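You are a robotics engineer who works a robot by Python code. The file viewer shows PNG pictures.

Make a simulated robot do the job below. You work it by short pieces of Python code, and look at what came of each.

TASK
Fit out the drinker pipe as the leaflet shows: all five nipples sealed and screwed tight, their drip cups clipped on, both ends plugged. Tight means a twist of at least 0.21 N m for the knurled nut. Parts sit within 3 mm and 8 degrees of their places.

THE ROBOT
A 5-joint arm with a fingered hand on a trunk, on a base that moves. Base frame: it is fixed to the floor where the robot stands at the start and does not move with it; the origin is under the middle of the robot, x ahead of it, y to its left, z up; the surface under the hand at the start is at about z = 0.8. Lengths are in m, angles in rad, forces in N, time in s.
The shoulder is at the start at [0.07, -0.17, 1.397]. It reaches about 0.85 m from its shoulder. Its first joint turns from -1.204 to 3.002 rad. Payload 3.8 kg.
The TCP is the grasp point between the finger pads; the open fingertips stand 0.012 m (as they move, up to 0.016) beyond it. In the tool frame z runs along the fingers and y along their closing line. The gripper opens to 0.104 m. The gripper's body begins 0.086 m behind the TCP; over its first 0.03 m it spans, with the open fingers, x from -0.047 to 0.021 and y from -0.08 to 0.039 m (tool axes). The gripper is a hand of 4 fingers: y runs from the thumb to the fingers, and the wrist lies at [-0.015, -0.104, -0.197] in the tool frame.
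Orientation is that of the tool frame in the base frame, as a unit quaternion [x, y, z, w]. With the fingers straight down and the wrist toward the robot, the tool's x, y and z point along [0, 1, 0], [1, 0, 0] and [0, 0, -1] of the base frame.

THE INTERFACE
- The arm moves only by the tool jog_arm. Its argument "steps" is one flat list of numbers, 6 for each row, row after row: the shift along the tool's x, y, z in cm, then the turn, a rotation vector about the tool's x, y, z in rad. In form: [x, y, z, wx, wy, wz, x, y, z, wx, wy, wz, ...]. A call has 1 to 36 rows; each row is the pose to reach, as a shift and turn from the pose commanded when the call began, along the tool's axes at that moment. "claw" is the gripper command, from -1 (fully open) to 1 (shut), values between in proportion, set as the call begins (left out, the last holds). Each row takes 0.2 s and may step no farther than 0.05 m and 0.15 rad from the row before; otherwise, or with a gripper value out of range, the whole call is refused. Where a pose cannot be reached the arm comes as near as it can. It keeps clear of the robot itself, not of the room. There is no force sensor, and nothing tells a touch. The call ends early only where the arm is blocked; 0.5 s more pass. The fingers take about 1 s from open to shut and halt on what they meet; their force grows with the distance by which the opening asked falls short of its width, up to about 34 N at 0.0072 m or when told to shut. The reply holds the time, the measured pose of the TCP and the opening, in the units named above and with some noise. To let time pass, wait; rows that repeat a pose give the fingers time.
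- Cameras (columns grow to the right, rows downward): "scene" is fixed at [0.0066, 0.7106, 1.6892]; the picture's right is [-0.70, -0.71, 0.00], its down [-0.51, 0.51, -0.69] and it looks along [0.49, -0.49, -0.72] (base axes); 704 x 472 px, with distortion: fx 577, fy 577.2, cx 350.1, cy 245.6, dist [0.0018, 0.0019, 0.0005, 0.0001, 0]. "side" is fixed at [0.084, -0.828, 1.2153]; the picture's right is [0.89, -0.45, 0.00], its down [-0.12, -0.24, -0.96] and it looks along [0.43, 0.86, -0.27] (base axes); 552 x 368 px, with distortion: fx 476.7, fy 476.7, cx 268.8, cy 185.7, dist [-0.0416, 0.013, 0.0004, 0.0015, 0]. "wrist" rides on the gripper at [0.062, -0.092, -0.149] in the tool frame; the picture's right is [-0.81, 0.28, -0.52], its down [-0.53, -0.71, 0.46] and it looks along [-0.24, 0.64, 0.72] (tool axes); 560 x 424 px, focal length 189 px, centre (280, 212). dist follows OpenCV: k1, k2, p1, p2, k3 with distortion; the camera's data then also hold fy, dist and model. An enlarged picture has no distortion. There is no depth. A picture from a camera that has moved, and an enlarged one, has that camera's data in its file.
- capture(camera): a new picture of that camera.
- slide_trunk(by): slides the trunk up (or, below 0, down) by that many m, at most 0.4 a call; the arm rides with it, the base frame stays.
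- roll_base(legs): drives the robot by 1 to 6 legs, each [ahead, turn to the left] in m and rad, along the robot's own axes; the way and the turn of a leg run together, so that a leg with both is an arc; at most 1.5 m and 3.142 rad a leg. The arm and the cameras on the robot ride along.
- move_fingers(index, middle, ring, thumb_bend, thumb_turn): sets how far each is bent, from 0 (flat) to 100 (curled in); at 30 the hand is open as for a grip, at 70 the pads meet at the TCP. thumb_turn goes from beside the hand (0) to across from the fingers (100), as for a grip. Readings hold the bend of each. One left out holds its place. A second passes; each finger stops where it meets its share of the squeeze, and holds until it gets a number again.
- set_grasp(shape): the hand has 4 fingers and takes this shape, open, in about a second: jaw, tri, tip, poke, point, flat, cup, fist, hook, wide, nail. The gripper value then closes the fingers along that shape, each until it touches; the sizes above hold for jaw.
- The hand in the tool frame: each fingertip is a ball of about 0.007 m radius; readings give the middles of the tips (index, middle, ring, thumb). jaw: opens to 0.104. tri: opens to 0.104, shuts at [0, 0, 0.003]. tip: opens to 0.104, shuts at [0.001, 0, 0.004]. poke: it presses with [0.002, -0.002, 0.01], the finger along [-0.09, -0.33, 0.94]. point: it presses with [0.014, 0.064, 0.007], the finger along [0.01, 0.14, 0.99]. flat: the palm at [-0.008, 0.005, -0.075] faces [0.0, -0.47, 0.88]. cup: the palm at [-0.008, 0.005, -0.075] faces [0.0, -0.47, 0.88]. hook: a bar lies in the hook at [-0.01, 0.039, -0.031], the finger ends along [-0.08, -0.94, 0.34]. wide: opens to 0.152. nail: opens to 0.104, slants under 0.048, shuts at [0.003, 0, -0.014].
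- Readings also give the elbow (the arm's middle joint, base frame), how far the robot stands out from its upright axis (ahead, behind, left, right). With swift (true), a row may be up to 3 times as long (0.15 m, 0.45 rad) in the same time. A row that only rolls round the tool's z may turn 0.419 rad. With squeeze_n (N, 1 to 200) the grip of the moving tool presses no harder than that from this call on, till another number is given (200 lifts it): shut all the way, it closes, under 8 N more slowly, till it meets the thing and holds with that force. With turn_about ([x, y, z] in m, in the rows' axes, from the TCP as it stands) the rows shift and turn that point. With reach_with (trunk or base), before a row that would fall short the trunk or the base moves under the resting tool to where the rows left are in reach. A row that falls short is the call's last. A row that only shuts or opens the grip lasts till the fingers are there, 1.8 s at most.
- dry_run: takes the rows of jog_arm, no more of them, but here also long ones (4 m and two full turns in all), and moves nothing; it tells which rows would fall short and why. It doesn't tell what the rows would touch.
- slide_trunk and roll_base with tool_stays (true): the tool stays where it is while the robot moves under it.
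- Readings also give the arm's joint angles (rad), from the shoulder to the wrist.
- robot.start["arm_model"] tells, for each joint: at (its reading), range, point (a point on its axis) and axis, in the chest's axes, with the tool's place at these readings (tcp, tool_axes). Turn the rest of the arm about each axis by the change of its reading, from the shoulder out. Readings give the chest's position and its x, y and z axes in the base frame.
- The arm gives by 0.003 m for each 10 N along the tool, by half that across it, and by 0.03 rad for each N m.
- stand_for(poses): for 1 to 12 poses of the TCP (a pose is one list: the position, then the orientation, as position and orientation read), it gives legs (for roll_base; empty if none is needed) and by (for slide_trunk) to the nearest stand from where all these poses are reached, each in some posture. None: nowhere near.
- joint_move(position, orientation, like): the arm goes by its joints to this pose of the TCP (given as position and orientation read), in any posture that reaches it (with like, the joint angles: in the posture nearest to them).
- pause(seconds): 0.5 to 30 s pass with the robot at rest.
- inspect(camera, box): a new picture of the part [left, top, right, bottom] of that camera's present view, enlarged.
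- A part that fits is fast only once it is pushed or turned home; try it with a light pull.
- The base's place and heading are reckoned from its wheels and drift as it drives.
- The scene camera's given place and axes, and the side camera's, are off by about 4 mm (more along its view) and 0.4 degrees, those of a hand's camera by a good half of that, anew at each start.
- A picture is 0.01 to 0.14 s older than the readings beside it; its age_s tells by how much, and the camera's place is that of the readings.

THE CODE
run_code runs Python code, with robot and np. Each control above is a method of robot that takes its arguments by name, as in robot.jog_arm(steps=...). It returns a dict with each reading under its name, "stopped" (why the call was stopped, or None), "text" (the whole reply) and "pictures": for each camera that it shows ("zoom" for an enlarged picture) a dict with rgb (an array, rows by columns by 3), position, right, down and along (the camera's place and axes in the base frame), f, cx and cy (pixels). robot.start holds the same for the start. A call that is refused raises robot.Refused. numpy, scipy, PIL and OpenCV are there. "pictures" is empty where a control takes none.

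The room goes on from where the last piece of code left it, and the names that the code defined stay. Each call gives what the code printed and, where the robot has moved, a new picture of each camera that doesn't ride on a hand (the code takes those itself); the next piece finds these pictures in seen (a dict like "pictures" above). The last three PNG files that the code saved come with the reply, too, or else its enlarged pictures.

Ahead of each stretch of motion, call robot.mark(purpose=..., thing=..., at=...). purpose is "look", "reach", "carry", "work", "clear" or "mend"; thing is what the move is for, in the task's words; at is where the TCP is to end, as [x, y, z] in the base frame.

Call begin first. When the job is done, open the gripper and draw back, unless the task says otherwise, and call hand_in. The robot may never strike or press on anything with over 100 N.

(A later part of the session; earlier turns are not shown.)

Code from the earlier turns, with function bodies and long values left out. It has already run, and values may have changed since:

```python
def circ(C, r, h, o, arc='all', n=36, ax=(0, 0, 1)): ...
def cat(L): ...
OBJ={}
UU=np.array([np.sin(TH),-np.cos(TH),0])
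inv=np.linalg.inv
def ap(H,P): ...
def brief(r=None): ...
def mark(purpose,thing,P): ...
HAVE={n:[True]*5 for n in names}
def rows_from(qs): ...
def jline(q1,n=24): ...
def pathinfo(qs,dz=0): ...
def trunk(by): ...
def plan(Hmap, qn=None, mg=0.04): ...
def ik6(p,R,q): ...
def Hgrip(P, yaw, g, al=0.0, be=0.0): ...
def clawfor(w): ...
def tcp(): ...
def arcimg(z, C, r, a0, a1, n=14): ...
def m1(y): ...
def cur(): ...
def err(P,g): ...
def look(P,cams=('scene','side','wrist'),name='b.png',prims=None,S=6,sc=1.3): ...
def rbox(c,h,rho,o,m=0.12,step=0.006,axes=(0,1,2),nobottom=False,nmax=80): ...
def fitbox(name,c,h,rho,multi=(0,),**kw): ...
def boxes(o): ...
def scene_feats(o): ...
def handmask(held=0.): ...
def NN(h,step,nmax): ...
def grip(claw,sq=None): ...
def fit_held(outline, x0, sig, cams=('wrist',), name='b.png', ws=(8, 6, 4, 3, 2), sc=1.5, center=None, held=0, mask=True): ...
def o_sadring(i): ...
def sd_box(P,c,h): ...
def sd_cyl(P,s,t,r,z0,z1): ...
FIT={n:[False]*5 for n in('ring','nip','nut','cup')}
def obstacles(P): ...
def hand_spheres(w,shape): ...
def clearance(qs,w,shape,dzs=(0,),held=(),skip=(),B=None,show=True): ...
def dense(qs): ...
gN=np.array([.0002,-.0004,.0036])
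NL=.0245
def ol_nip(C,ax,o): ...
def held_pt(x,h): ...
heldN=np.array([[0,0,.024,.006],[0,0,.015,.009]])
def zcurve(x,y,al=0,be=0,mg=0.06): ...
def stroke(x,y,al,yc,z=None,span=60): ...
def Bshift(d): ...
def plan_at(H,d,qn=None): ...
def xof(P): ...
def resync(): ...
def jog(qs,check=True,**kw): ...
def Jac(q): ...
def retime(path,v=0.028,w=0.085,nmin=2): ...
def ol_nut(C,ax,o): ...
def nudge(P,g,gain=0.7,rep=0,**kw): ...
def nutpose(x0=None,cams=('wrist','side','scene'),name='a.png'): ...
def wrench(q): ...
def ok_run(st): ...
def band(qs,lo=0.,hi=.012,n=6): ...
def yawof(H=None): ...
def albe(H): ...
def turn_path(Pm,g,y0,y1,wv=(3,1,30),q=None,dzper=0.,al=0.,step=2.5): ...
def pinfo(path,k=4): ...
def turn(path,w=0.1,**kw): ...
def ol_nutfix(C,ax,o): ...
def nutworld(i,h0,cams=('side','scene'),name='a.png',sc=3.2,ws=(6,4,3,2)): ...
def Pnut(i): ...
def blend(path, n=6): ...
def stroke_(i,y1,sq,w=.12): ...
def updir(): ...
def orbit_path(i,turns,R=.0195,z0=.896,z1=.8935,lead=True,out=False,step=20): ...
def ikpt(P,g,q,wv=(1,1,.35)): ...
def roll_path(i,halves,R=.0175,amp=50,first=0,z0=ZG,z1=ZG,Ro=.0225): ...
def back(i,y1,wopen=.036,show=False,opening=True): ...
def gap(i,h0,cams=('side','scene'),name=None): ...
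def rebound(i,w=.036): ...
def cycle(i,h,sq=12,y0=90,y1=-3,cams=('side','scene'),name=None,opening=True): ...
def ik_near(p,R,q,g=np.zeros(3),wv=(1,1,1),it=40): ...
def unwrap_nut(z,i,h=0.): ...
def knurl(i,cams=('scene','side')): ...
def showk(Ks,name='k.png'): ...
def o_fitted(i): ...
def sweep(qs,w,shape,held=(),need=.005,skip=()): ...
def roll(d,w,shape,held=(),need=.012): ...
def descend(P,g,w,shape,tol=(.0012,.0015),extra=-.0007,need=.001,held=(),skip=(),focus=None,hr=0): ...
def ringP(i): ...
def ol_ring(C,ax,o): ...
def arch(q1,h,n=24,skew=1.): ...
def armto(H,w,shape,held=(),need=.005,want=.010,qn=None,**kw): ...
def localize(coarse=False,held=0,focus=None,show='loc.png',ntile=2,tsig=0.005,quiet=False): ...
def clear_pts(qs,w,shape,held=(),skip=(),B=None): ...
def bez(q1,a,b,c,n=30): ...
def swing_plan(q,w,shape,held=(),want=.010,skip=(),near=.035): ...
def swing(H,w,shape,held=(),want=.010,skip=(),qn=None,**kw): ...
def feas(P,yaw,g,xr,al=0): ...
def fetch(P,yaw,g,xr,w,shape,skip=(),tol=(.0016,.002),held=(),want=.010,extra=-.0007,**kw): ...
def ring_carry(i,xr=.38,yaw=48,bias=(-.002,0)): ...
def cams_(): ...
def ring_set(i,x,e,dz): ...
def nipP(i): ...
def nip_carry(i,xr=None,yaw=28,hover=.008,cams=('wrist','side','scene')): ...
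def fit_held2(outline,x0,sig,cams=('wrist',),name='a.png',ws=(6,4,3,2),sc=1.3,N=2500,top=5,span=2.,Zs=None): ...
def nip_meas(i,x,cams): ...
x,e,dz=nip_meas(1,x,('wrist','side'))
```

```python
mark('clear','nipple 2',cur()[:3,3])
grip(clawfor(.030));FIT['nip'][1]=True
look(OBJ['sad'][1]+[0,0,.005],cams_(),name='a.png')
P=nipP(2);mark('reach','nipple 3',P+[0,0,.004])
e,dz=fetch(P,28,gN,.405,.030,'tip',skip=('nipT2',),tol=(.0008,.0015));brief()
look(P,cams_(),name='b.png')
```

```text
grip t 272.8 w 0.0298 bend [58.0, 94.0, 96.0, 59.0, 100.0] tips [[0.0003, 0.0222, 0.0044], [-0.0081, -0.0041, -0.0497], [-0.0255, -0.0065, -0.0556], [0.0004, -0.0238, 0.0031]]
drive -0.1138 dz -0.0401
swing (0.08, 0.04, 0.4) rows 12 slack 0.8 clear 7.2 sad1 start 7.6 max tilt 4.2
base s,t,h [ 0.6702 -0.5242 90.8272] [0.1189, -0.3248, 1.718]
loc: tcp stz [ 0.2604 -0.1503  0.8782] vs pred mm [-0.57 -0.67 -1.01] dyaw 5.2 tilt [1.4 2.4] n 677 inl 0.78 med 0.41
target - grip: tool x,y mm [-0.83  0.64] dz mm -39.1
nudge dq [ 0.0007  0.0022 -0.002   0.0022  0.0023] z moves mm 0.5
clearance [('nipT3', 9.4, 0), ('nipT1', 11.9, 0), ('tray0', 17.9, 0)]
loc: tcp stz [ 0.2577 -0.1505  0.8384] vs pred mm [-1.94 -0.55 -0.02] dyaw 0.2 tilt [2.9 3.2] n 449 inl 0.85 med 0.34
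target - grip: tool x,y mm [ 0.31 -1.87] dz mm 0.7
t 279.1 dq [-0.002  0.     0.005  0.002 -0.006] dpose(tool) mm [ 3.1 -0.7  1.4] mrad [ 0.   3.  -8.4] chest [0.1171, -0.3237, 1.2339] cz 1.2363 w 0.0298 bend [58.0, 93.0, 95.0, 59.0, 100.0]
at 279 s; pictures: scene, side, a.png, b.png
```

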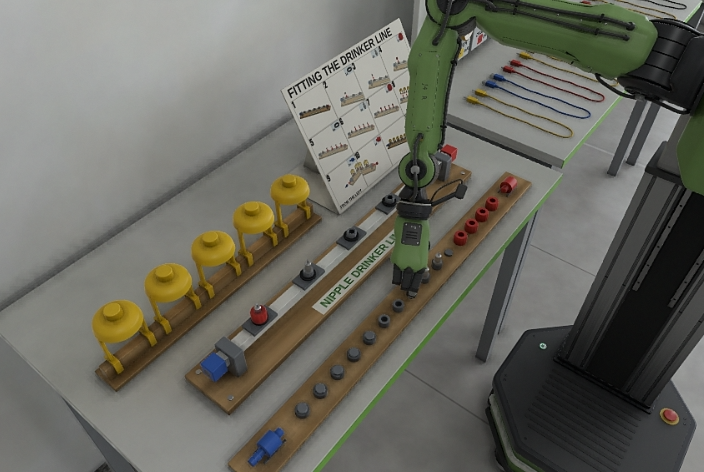

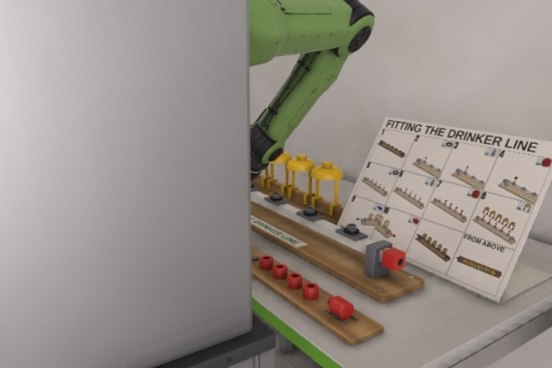

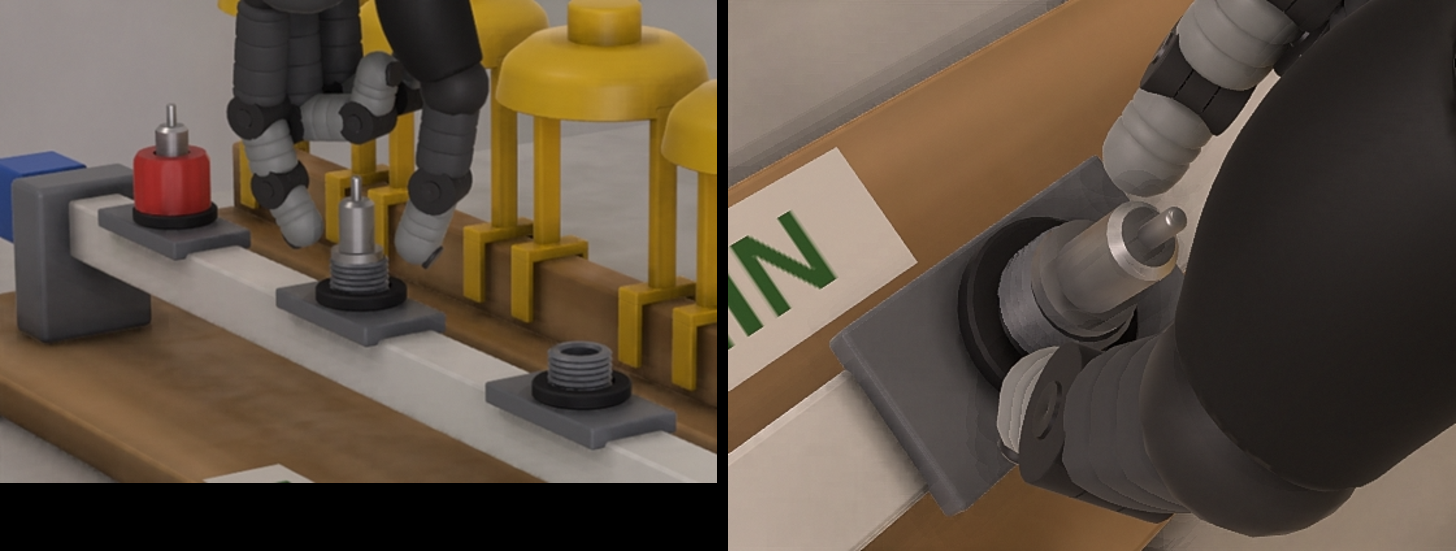

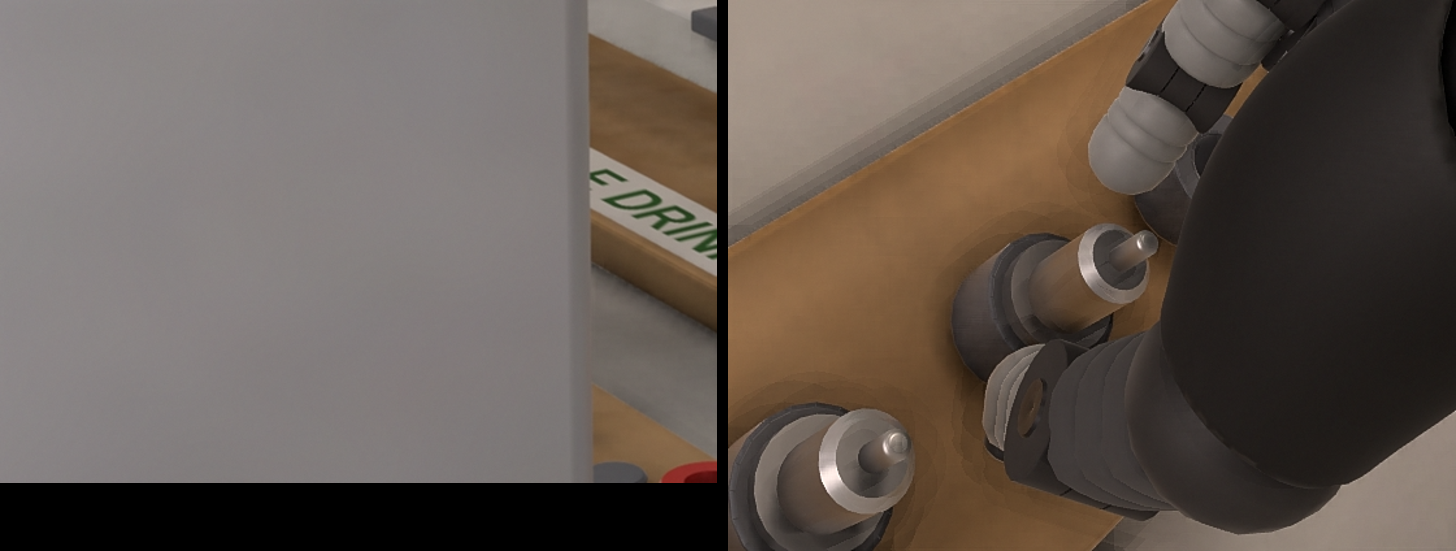

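```python
_oln=ol_nip
def ol_nip(C,ax,o):
    if np.linalg.norm(o-C)<0.4: return cat([_oln(C,ax,o),circ(C,.0054,-NL+.001,o,(-45,10),7,ax)])
    return _oln(C,ax,o)
def nip_carry(i,xr=None,yaw=28,hover=.012,cams=('wrist','side','scene')):
    grip(1,8);HAVE['nip'][i]=False;g=ap(inv(cur()),nipP(i));x0=np.r_[.0006,.0006,g[2]-.0015,0.01,0]
    Ps=OBJ['sad'][i];mark('carry','nipple %d'%(i+1),Ps+[0,0,.014])
    d=0 if xr is None else xof(Ps)-xr;q,dz=plan_at(Hgrip(Ps,yaw,held_pt(x0,NL)),d);print('drive',d,'dz',dz)
    trunk(max(dz+hover,.058 if d else .032))
    roll(d,.010,'tip',heldN,need=.008)
    localize(coarse=abs(d)>.004,held=12,ntile=3,show=None,tsig=.003)
    x=fit_held2(ol_nip,x0,[.0008,.0012,.0006,.03,.03],('wrist',),name='b.png')
    assert np.abs(x[3:]).max()<.1
    swing(Hgrip(Ps,yaw,held_pt(x,NL)),.010,'tip',heldN);brief()
    return nip_meas(i,x,cams)
x,e,dz=nip_carry(2)
```

```text
grip t 280.8 w 0.008 bend [67.0, 96.0, 98.0, 68.0, 100.0] tips [[0.0005, 0.0109, 0.003], [-0.0085, -0.0039, -0.0517], [-0.0249, -0.0075, -0.06], [0.0, -0.0113, 0.003]]
drive 0 dz 0.07208263582581653
loc: tcp stz [ 0.2586 -0.1506  0.9218] vs pred mm [ 0.87 -0.09 -0.67] dyaw 0.0 tilt [1.7 3.4] n 666 inl 0.81 med 0.40
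held: mm [0.03 0.01 1.45] lean deg [0.7 0.3] n 43/45 inl 0.67 sd [0.19 0.32 0.53 3.32 2.97]
swing (0.015, 0, 1) rows 8 slack 0.3 clear 7.6 sad2 start 57.2 max tilt 1.0
t 284.2 dq [-0.004  0.002  0.001  0.006 -0.002] dpose(tool) mm [ 1.5 -0.4 -0.3] mrad [ 2.4  7.4 -9.8] chest [0.1167, -0.3247, 1.3173] cz 1.3204 w 0.0075 bend [66.0, 98.0, 100.0, 68.0, 100.0]
loc: tcp stz [0.2602 0.0005 0.93  ] vs pred mm [0.52 0.52 1.02] dyaw -0.7 tilt [2.4 5.9] n 1266 inl 0.85 med 0.31
held: mm [-0.17  0.27  1.89] lean deg [0.6 0.4] n 123/129 inl 0.64 sd [0.03 0.04 0.06 2.09 1.68]
target - grip: tool x,y mm [0.29 0.46] dz mm -13.1
at 284 s; pictures: scene, side, b.png, a.png
```

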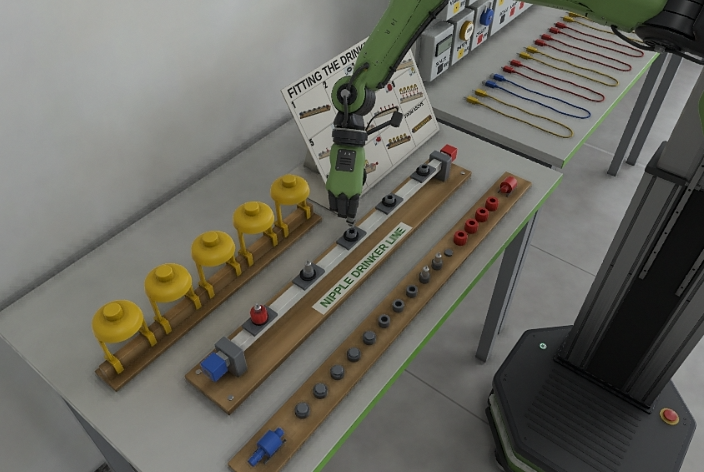

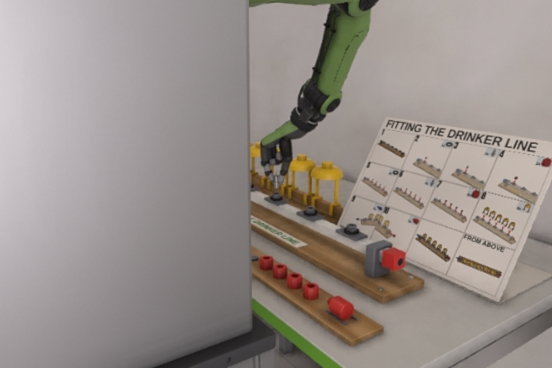

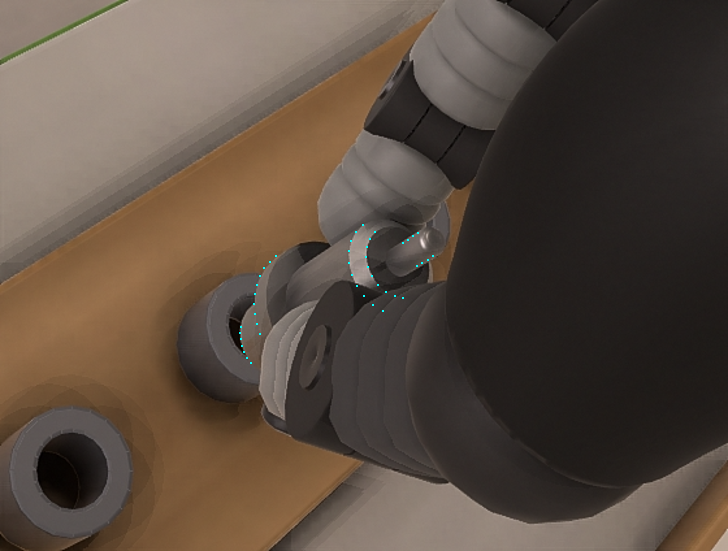

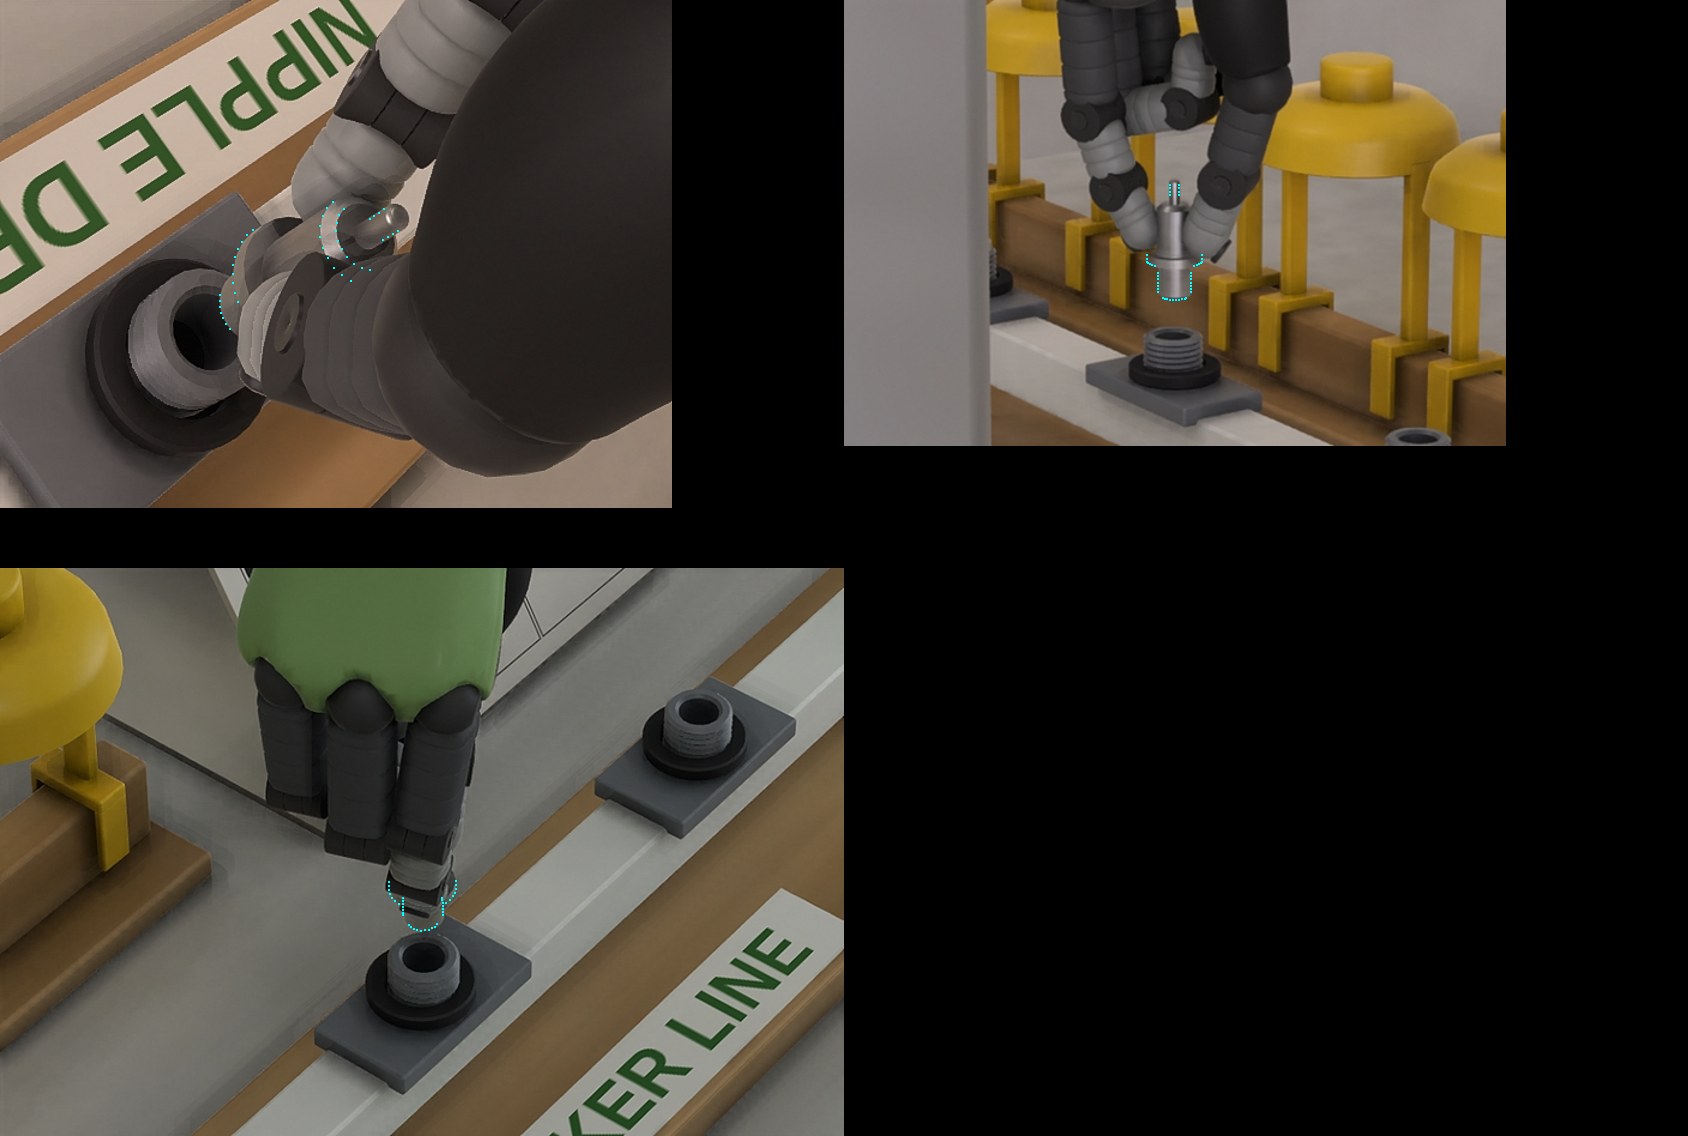

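```python
trunk(dz-.0130)
x,e,dz=nip_meas(2,x,('wrist','side'));brief()
```

```text
loc: tcp stz [0.2601 0.0002 0.9047] vs pred mm [-0.14 -0.37  0.79] dyaw -1.3 tilt [-0.7  3.8] n 1200 inl 0.85 med 0.32
held: mm [-0.32  0.2   0.87] lean deg [ 0.1 -1. ] n 79/91 inl 0.77 sd [0.04 0.05 0.08 2.57 2.2 ]
target - grip: tool x,y mm [0.88 0.03] dz mm 11.2
t 285.2 dq [-0.004  0.002  0.006 -0.001 -0.004] dpose(tool) mm [ 3.4 -0.8  1.1] mrad [ 4.4  2.  -7.3] chest [0.1176, -0.3233, 1.2926] cz 1.2943 w 0.0079 bend [66.0, 98.0, 100.0, 68.0, 100.0]
at 285 s; pictures: scene, side, a.png
```

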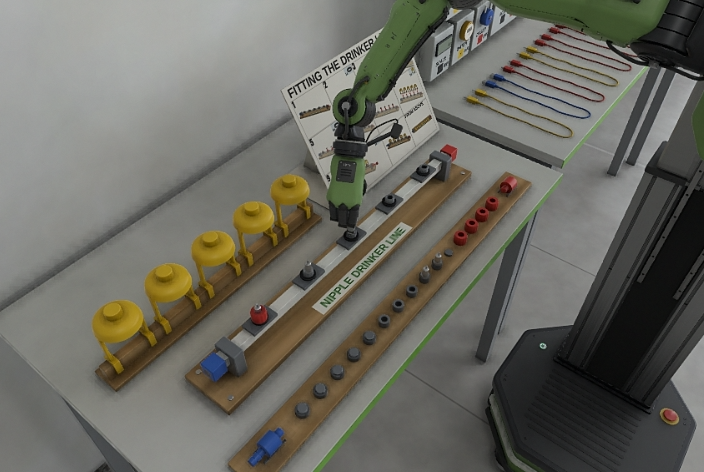

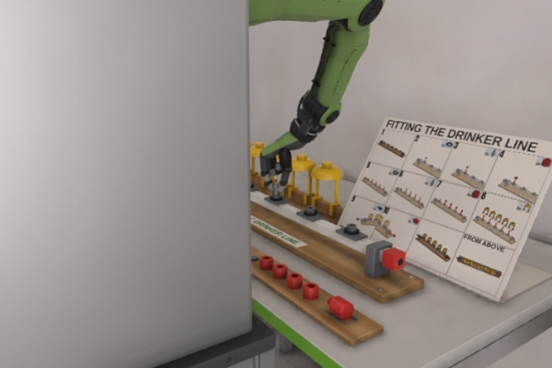

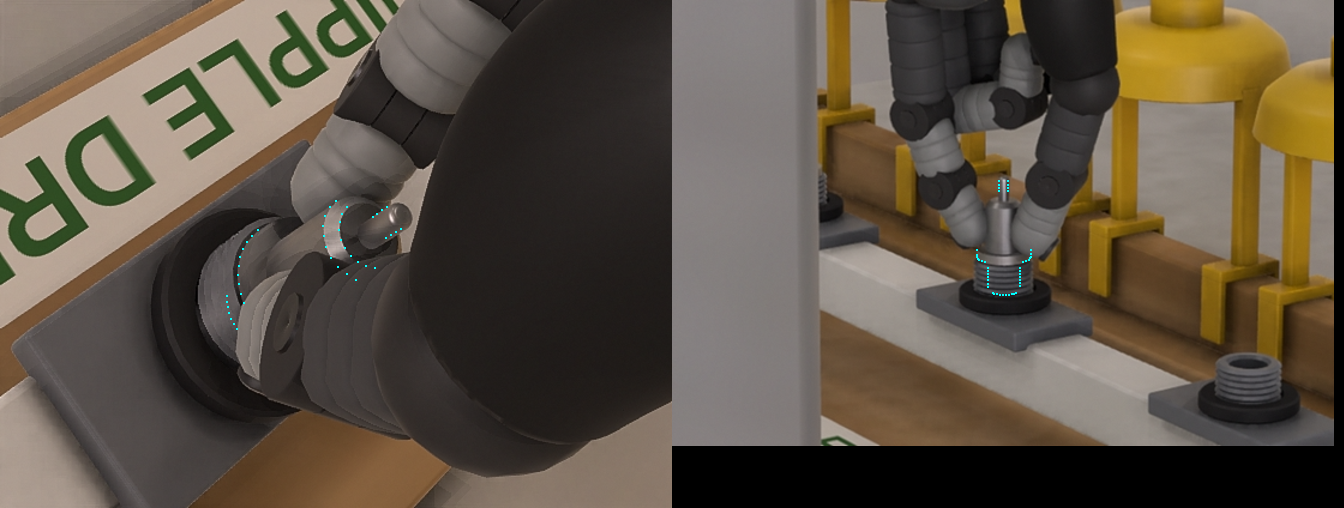

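```python
mark('clear','nipple 3',cur()[:3,3])
grip(clawfor(.030));FIT['nip'][2]=True
look(OBJ['sad'][2]+[0,0,.005],cams_(),name='a.png')
P=nipP(3);mark('reach','nipple 4',P+[0,0,.004])
e,dz=fetch(P+.0005*UU,28,gN,xof(P),.030,'tip',skip=('nipT3',),tol=(.0011,.002));brief()
look(P,('scene','wrist'),name='b.png')
```

```text
grip t 286.9 w 0.0296 bend [58.0, 94.0, 95.0, 59.0, 100.0] tips [[0.0, 0.0222, 0.003], [-0.0091, -0.0035, -0.0486], [-0.0247, -0.007, -0.0554], [0.0, -0.0228, 0.0027]]
drive 0 dz -0.0221
swing (0.03, 0, 1) rows 9 slack 0.4 clear 7.3 sad2 start 8.1 max tilt 1.6
loc: tcp stz [ 0.3054 -0.1496  0.8599] vs pred mm [-0.58  0.27 -1.28] dyaw 0.5 tilt [0.8 1.8] n 610 inl 0.73 med 0.44
target - grip: tool x,y mm [ 0.51 -0.4 ] dz mm -20.8
clearance [('nipT4', 9.7, 0), ('nipT2', 11.6, 0), ('tray0', 17.9, 0)]
loc: tcp stz [ 0.3049 -0.1498  0.8395] vs pred mm [-0.5  -0.24  1.11] dyaw 0.6 tilt [3.4 5. ] n 535 inl 0.81 med 0.39
target - grip: tool x,y mm [ 0.52 -0.94] dz mm -0.4
t 290.4 dq [-0.004  0.003  0.002  0.006 -0.003] dpose(tool) mm [ 1.6 -0.8  0.6] mrad [ 0.5  5.1 -7.8] chest [0.1167, -0.3254, 1.2711] cz 1.2727 w 0.0296 bend [58.0, 93.0, 95.0, 59.0, 100.0]
at 290 s; pictures: scene, side, a.png, b.png
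```

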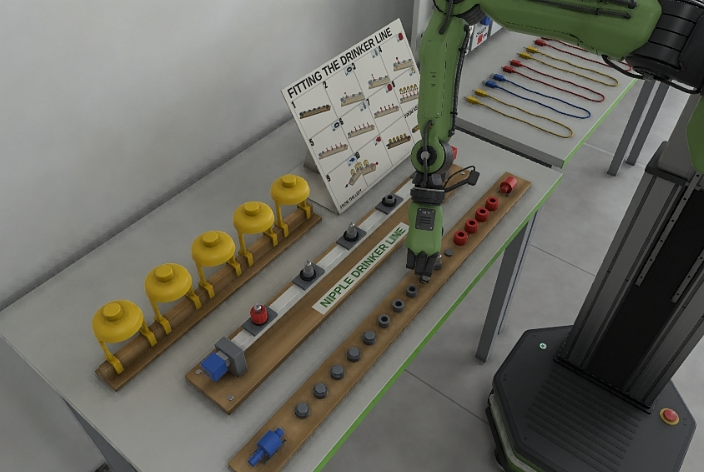

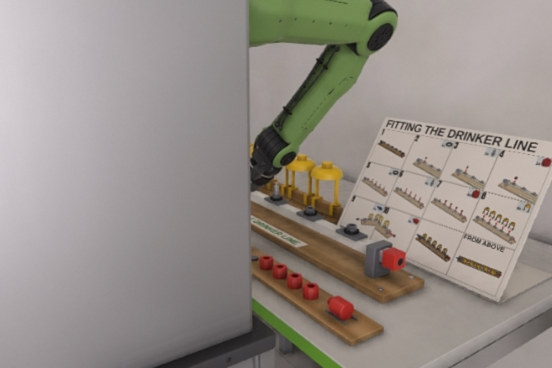

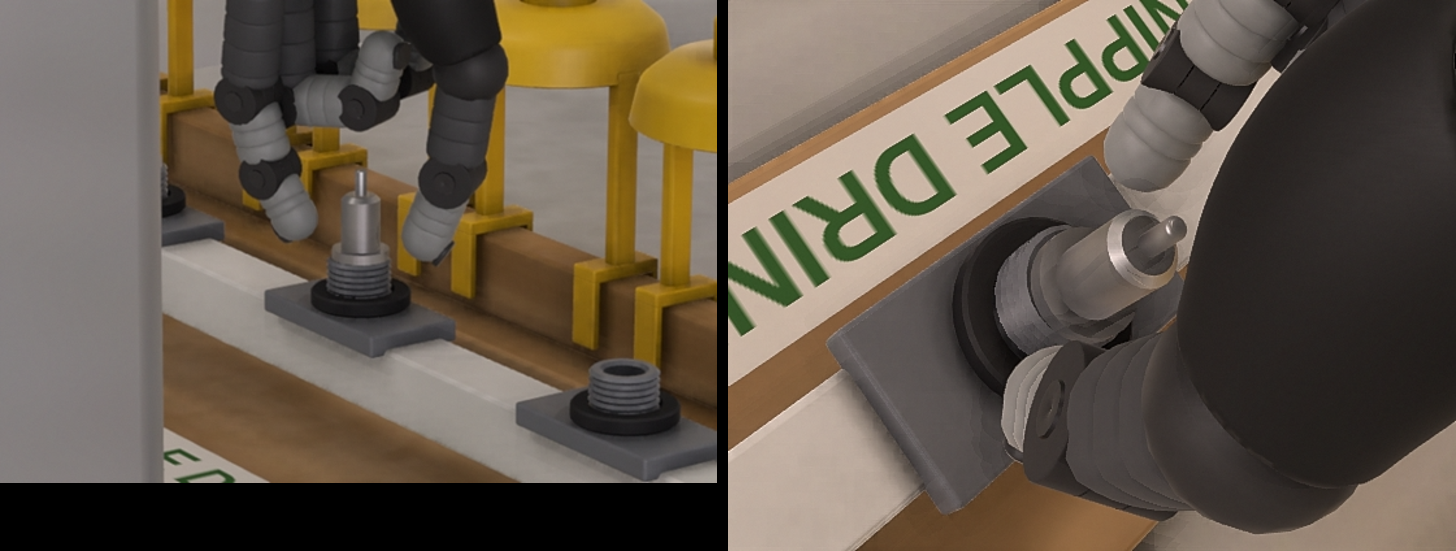

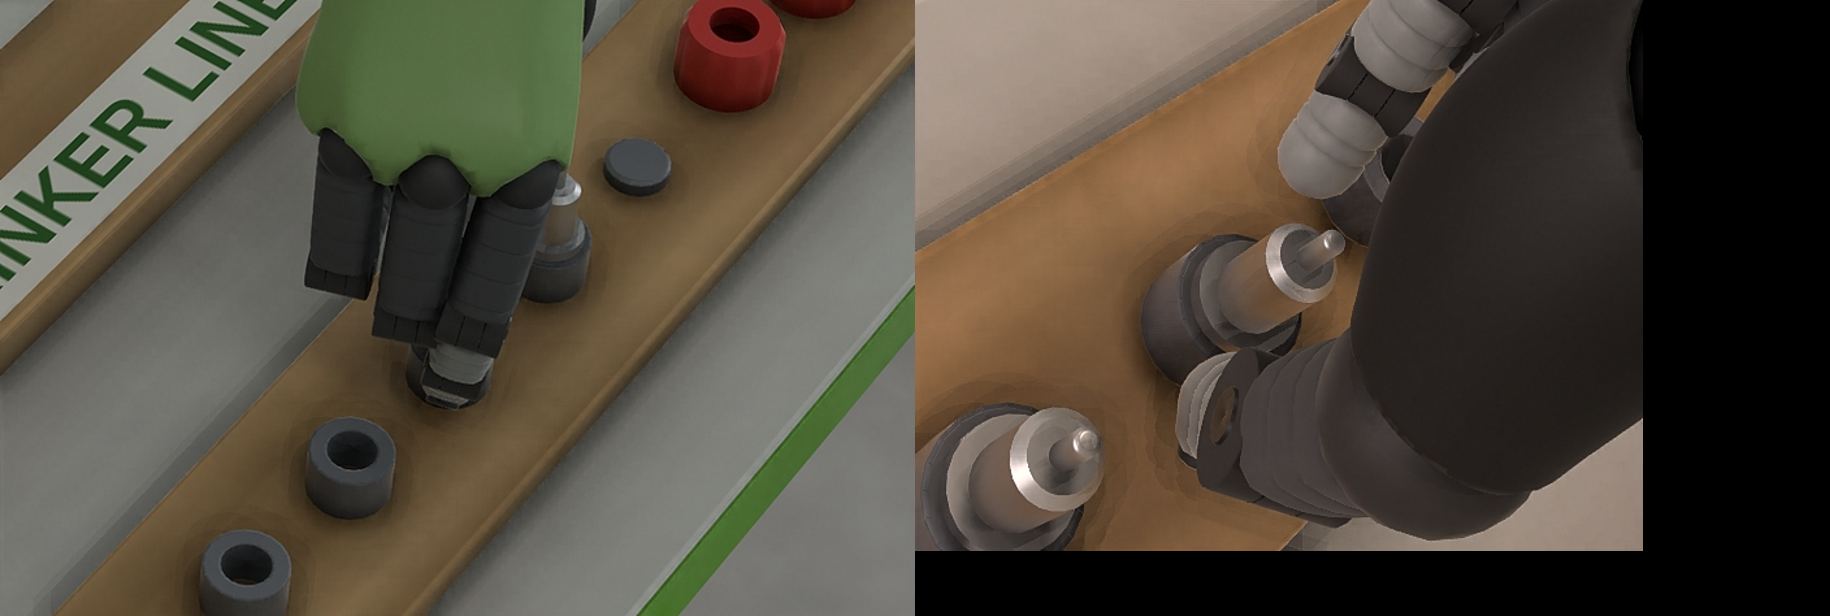

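```python
x,e,dz=nip_carry(3,xr=.37,cams=('wrist','scene'))
```

```text
grip t 291.7 w 0.0084 bend [66.0, 94.0, 96.0, 67.0, 100.0] tips [[0.0005, 0.0105, 0.0042], [-0.0091, -0.0028, -0.049], [-0.025, -0.0069, -0.0583], [0.0008, -0.0114, 0.003]]
drive -0.09925660609716574 dz 0.06358365419646468
base s,t,h [ 0.7708 -0.5234 91.1041] [0.1315, -0.4253, 1.719]
loc: tcp stz [ 0.4069 -0.1486  0.9152] vs pred mm [0.41 0.43 0.1 ] dyaw -1.4 tilt [2.8 4. ] n 715 inl 0.84 med 0.32
held: mm [0.34 0.22 2.43] lean deg [ 0.3 -0.9] n 39/45 inl 0.77 sd [0.19 0.31 0.53 3.43 2.98]
swing (0, 0.02, 1) rows 8 slack 1.8 clear 11.8 sad3 start 58.0 max tilt 1.3
t 296.8 dq [-0.002 -0.001  0.001  0.005 -0.007] dpose(tool) mm [ 1.2 -0.9  1.4] mrad [ 0.4  1.8 -7.5] chest [0.1318, -0.4231, 1.3474] cz 1.3483 w 0.0074 bend [65.0, 98.0, 100.0, 68.0, 100.0]
loc: tcp stz [0.3894 0.0001 0.9331] vs pred mm [-0.68  0.04  0.78] dyaw -0.6 tilt [2.2 1.7] n 1358 inl 0.87 med 0.30
held: mm [0.29 0.36 2.6 ] lean deg [ 0.2 -0.6] n 75/83 inl 0.61 sd [0.04 0.05 0.07 3.64 2.21]
target - grip: tool x,y mm [ 0.34 -0.8 ] dz mm -15.5
at 297 s; pictures: scene, side, b.png, a.png
```

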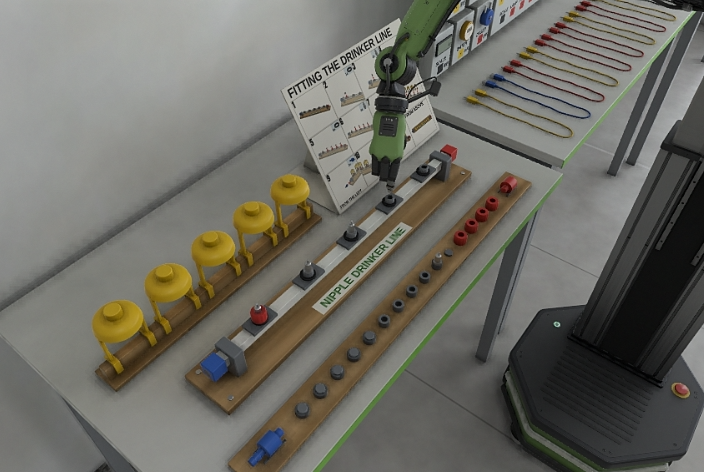

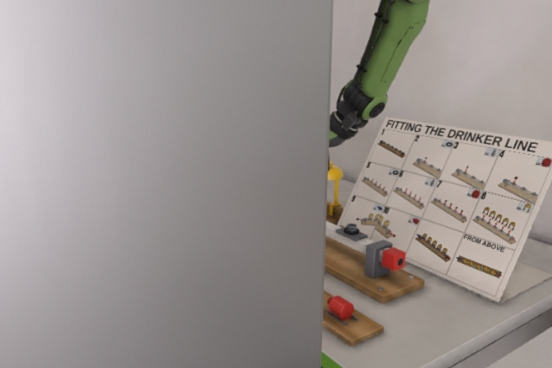

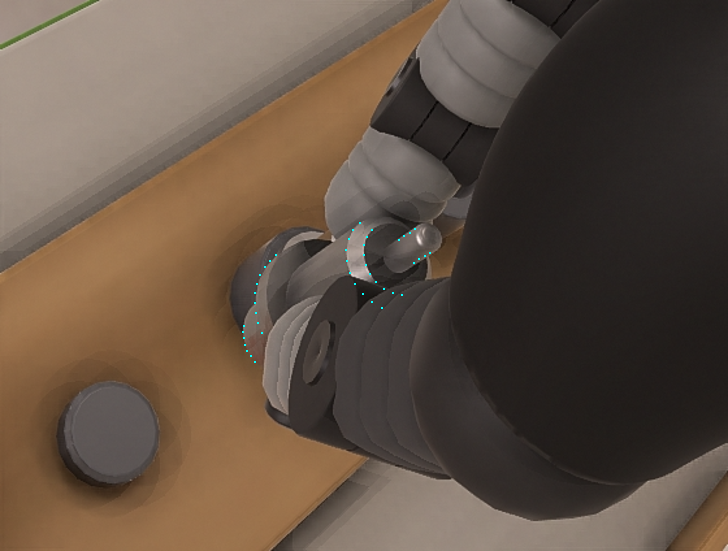

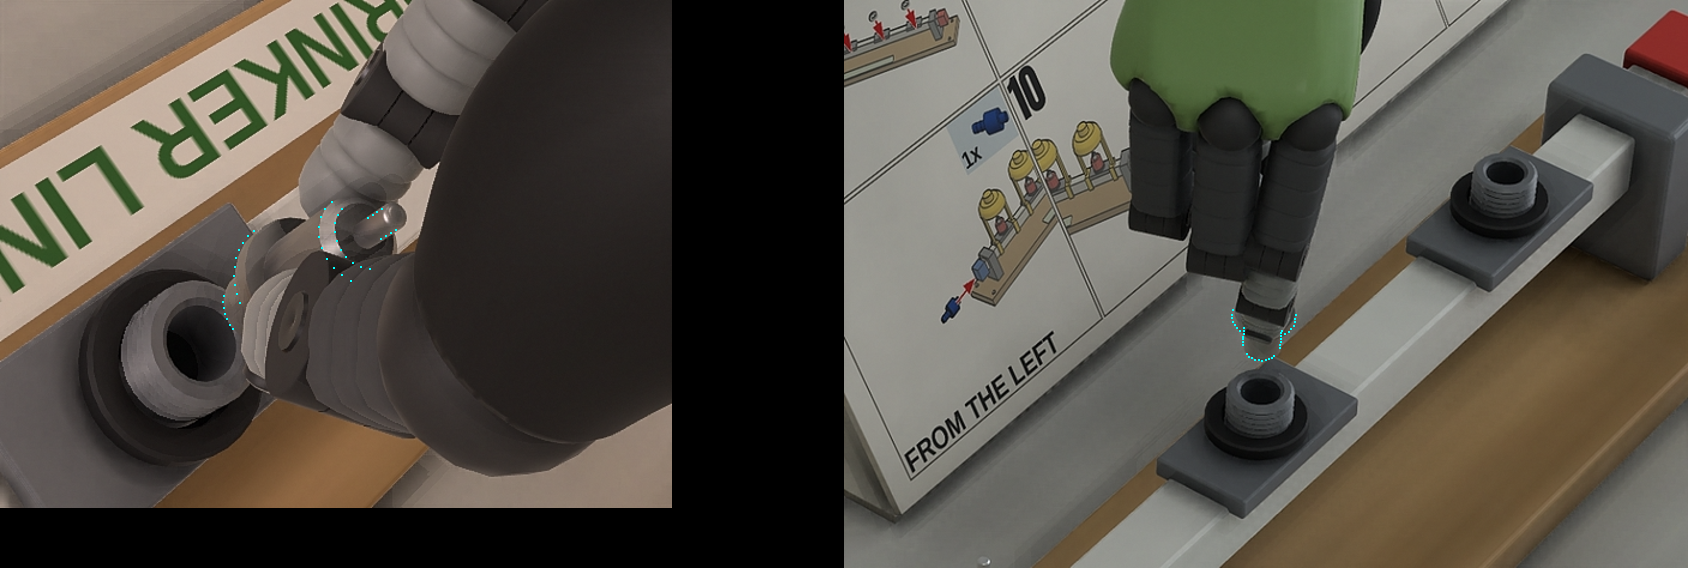

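```python
def nip_set(i,x,e,dz,cams):
    Ps=OBJ['sad'][i]+.0004*UU;e,dz=err(Ps,held_pt(x,NL))
    if np.hypot(*e)>.0007:
        nudge(Ps,held_pt(x,NL),gain=.9);localize(focus=OBJ['sad'][i],held=12,ntile=2,show=None);e,dz=err(Ps,held_pt(x,NL))
    assert np.hypot(*e)<.001
    trunk(dz-.0130);brief();return nip_meas(i,x,cams)
x,e,dz=nip_set(3,x,e,dz,('wrist','scene'))
```

```text
target - grip: tool x,y mm [ 0.53 -1.15] dz mm -15.5
nudge dq [-0.0008 -0.0028  0.0003 -0.0004 -0.003 ] z moves mm -0.9
loc: tcp stz [0.3918 0.0003 0.9311] vs pred mm [ 1.29  0.21 -1.07] dyaw 0.3 tilt [2.  1.9] n 1366 inl 0.87 med 0.29
target - grip: tool x,y mm [-0.36  1.13] dz mm -13.5
Traceback (most recent call last):
  File "code97", line 7, in <module>
    x,e,dz=nip_set(3,x,e,dz,('wrist','scene'))
           ~~~~~~~^^^^^^^^^^^^^^^^^^^^^^^^^^^^
  File "code97", line 5, in nip_set
    assert np.hypot(*e)<.001
           ^^^^^^^^^^^^^^^^^
AssertionError
at 298 s; pictures: scene, side, 990_zoom.png, 991_zoom.png, 992_zoom.png
```

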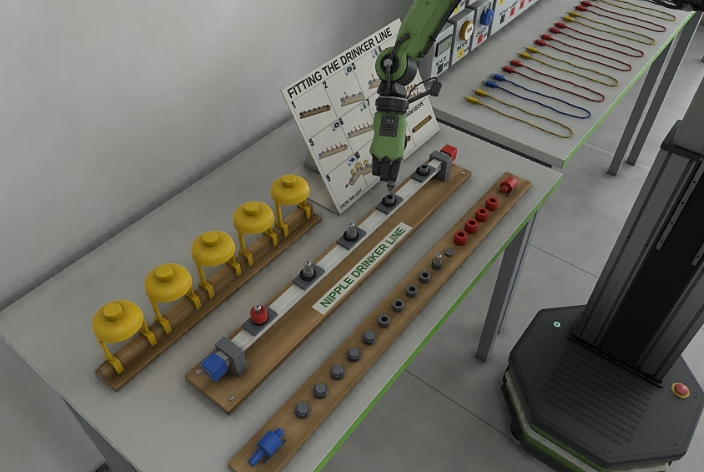

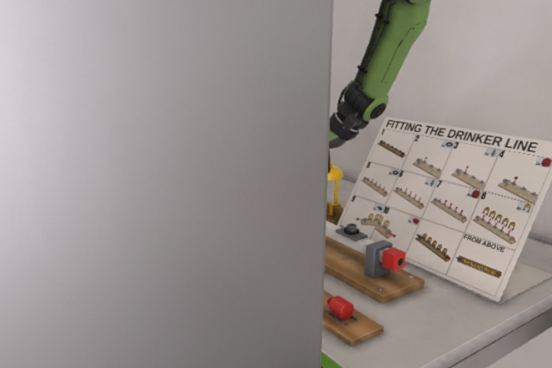

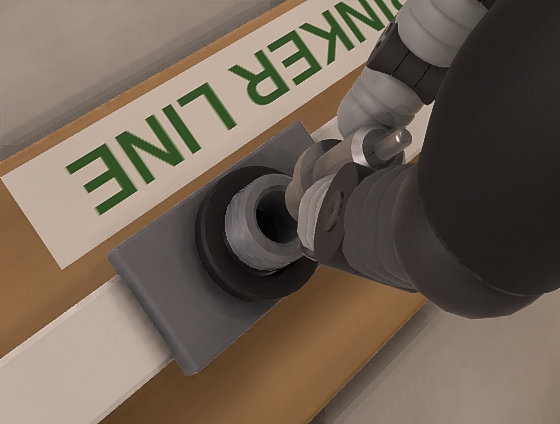

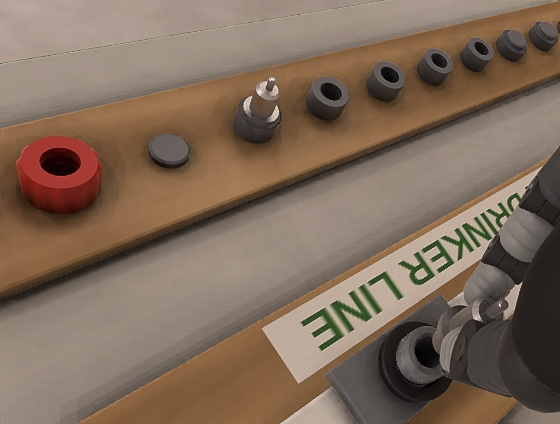

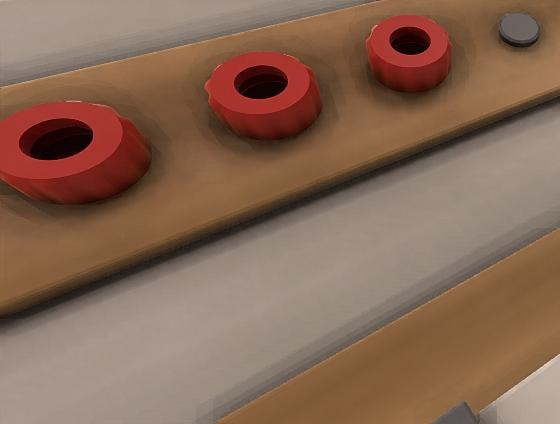

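```python
e,dz=err(OBJ['sad'][3],held_pt(x,NL));trunk(dz+.0015);x,e,dz=nip_meas(3,x,('wrist','scene'))
```

```text
target - grip: tool x,y mm [-0.55  1.48] dz mm -13.5
loc: tcp stz [ 0.3917 -0.0001  0.92  ] vs pred mm [-0.1  -0.43  0.81] dyaw -0.4 tilt [1.3 1.8] n 1264 inl 0.86 med 0.29
held: mm [0.18 0.44 2.81] lean deg [ 0.5 -0.8] n 79/83 inl 0.81 sd [0.03 0.04 0.06 2.55 1.68]
target - grip: tool x,y mm [-0.68  1.24] dz mm -2.1
at 298 s; pictures: scene, side, a.png
```

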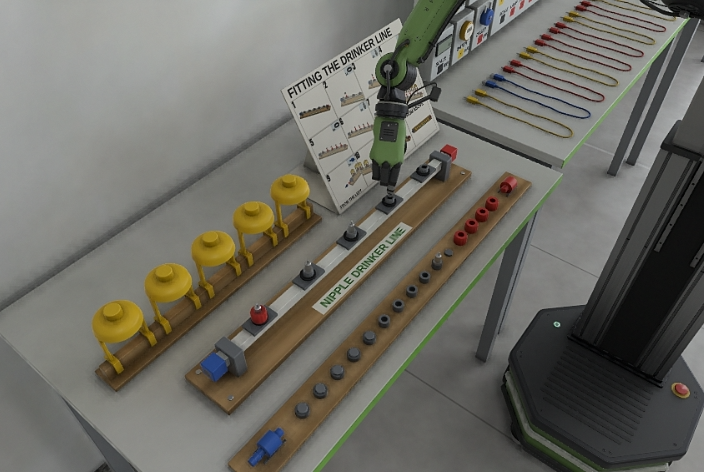

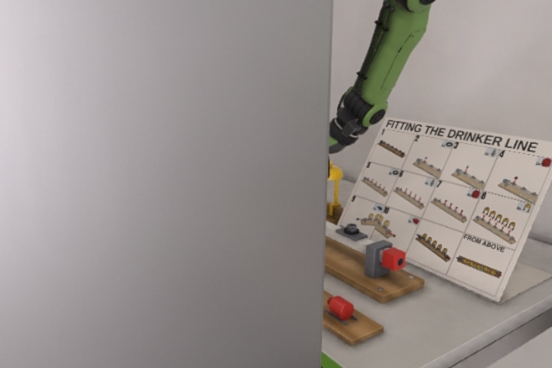

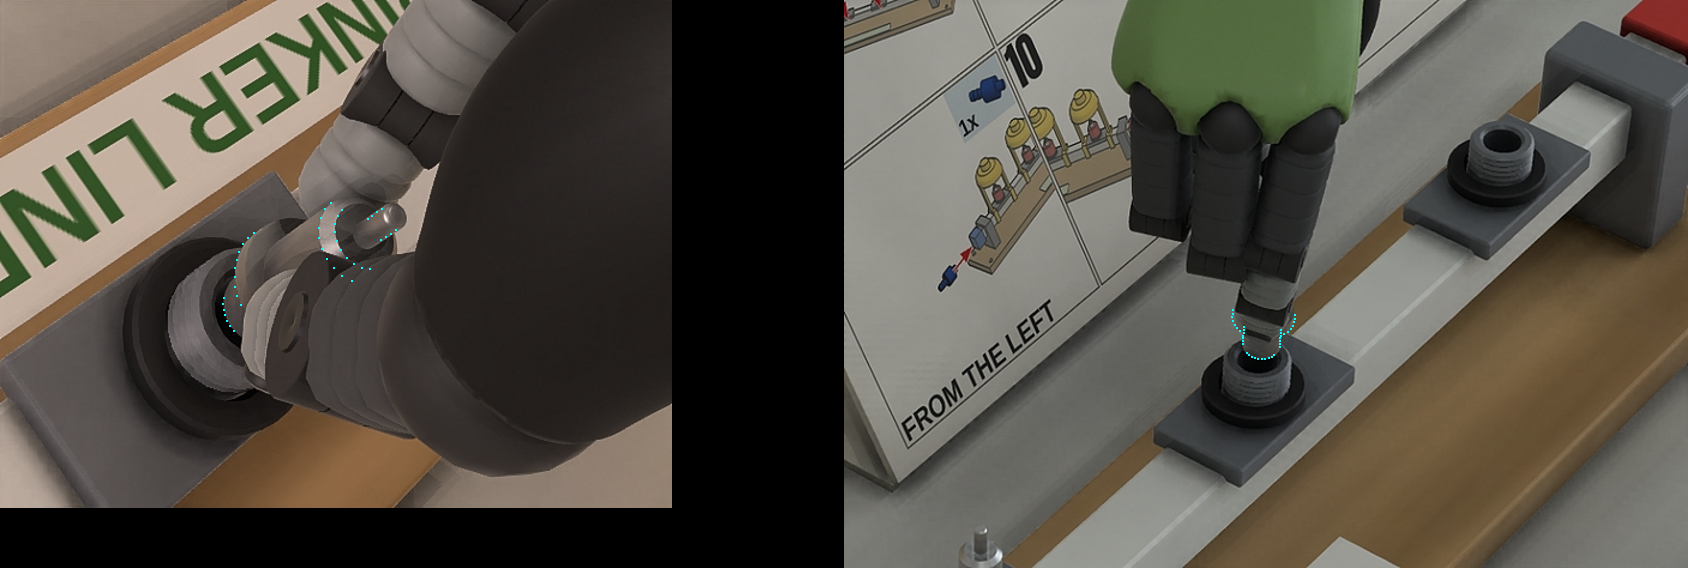

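```python
nudge(OBJ['sad'][3],held_pt(x,NL),gain=.6);localize(focus=OBJ['sad'][3],held=12,ntile=2,show=None);e,dz=err(OBJ['sad'][3],held_pt(x,NL))
assert np.hypot(*e)<.0011
trunk(dz-.0125);brief();x,e,dz=nip_meas(3,x,('wrist','scene'))
```

```text
nudge dq [ 0.0006  0.0021 -0.0005  0.0005  0.0022] z moves mm 0.7
loc: tcp stz [0.3901 0.0002 0.9202] vs pred mm [-0.81  0.25 -0.48] dyaw 1.3 tilt [3.4 2.6] n 1275 inl 0.87 med 0.31
target - grip: tool x,y mm [ 0.26 -0.12] dz mm -2.3
t 300.0 dq [-0.004 -0.003  0.003  0.004 -0.009] dpose(tool) mm [ 0.9 -1.1  2.6] mrad [ 0.4  2.  -7.5] chest [0.1321, -0.4237, 1.3228] cz 1.3215 w 0.0074 bend [65.0, 98.0, 100.0, 68.0, 100.0]
loc: tcp stz [ 0.3907 -0.      0.9064] vs pred mm [ 0.58 -0.2   1.04] dyaw -1.3 tilt [0.6 1.5] n 1213 inl 0.85 med 0.31
held: mm [0.27 0.6  2.8 ] lean deg [-0.6 -0.1] n 73/83 inl 0.68 sd [0.03 0.04 0.06 2.98 2.17]
target - grip: tool x,y mm [-0.47 -0.31] dz mm 11.5
at 300 s; pictures: scene, side, a.png
```

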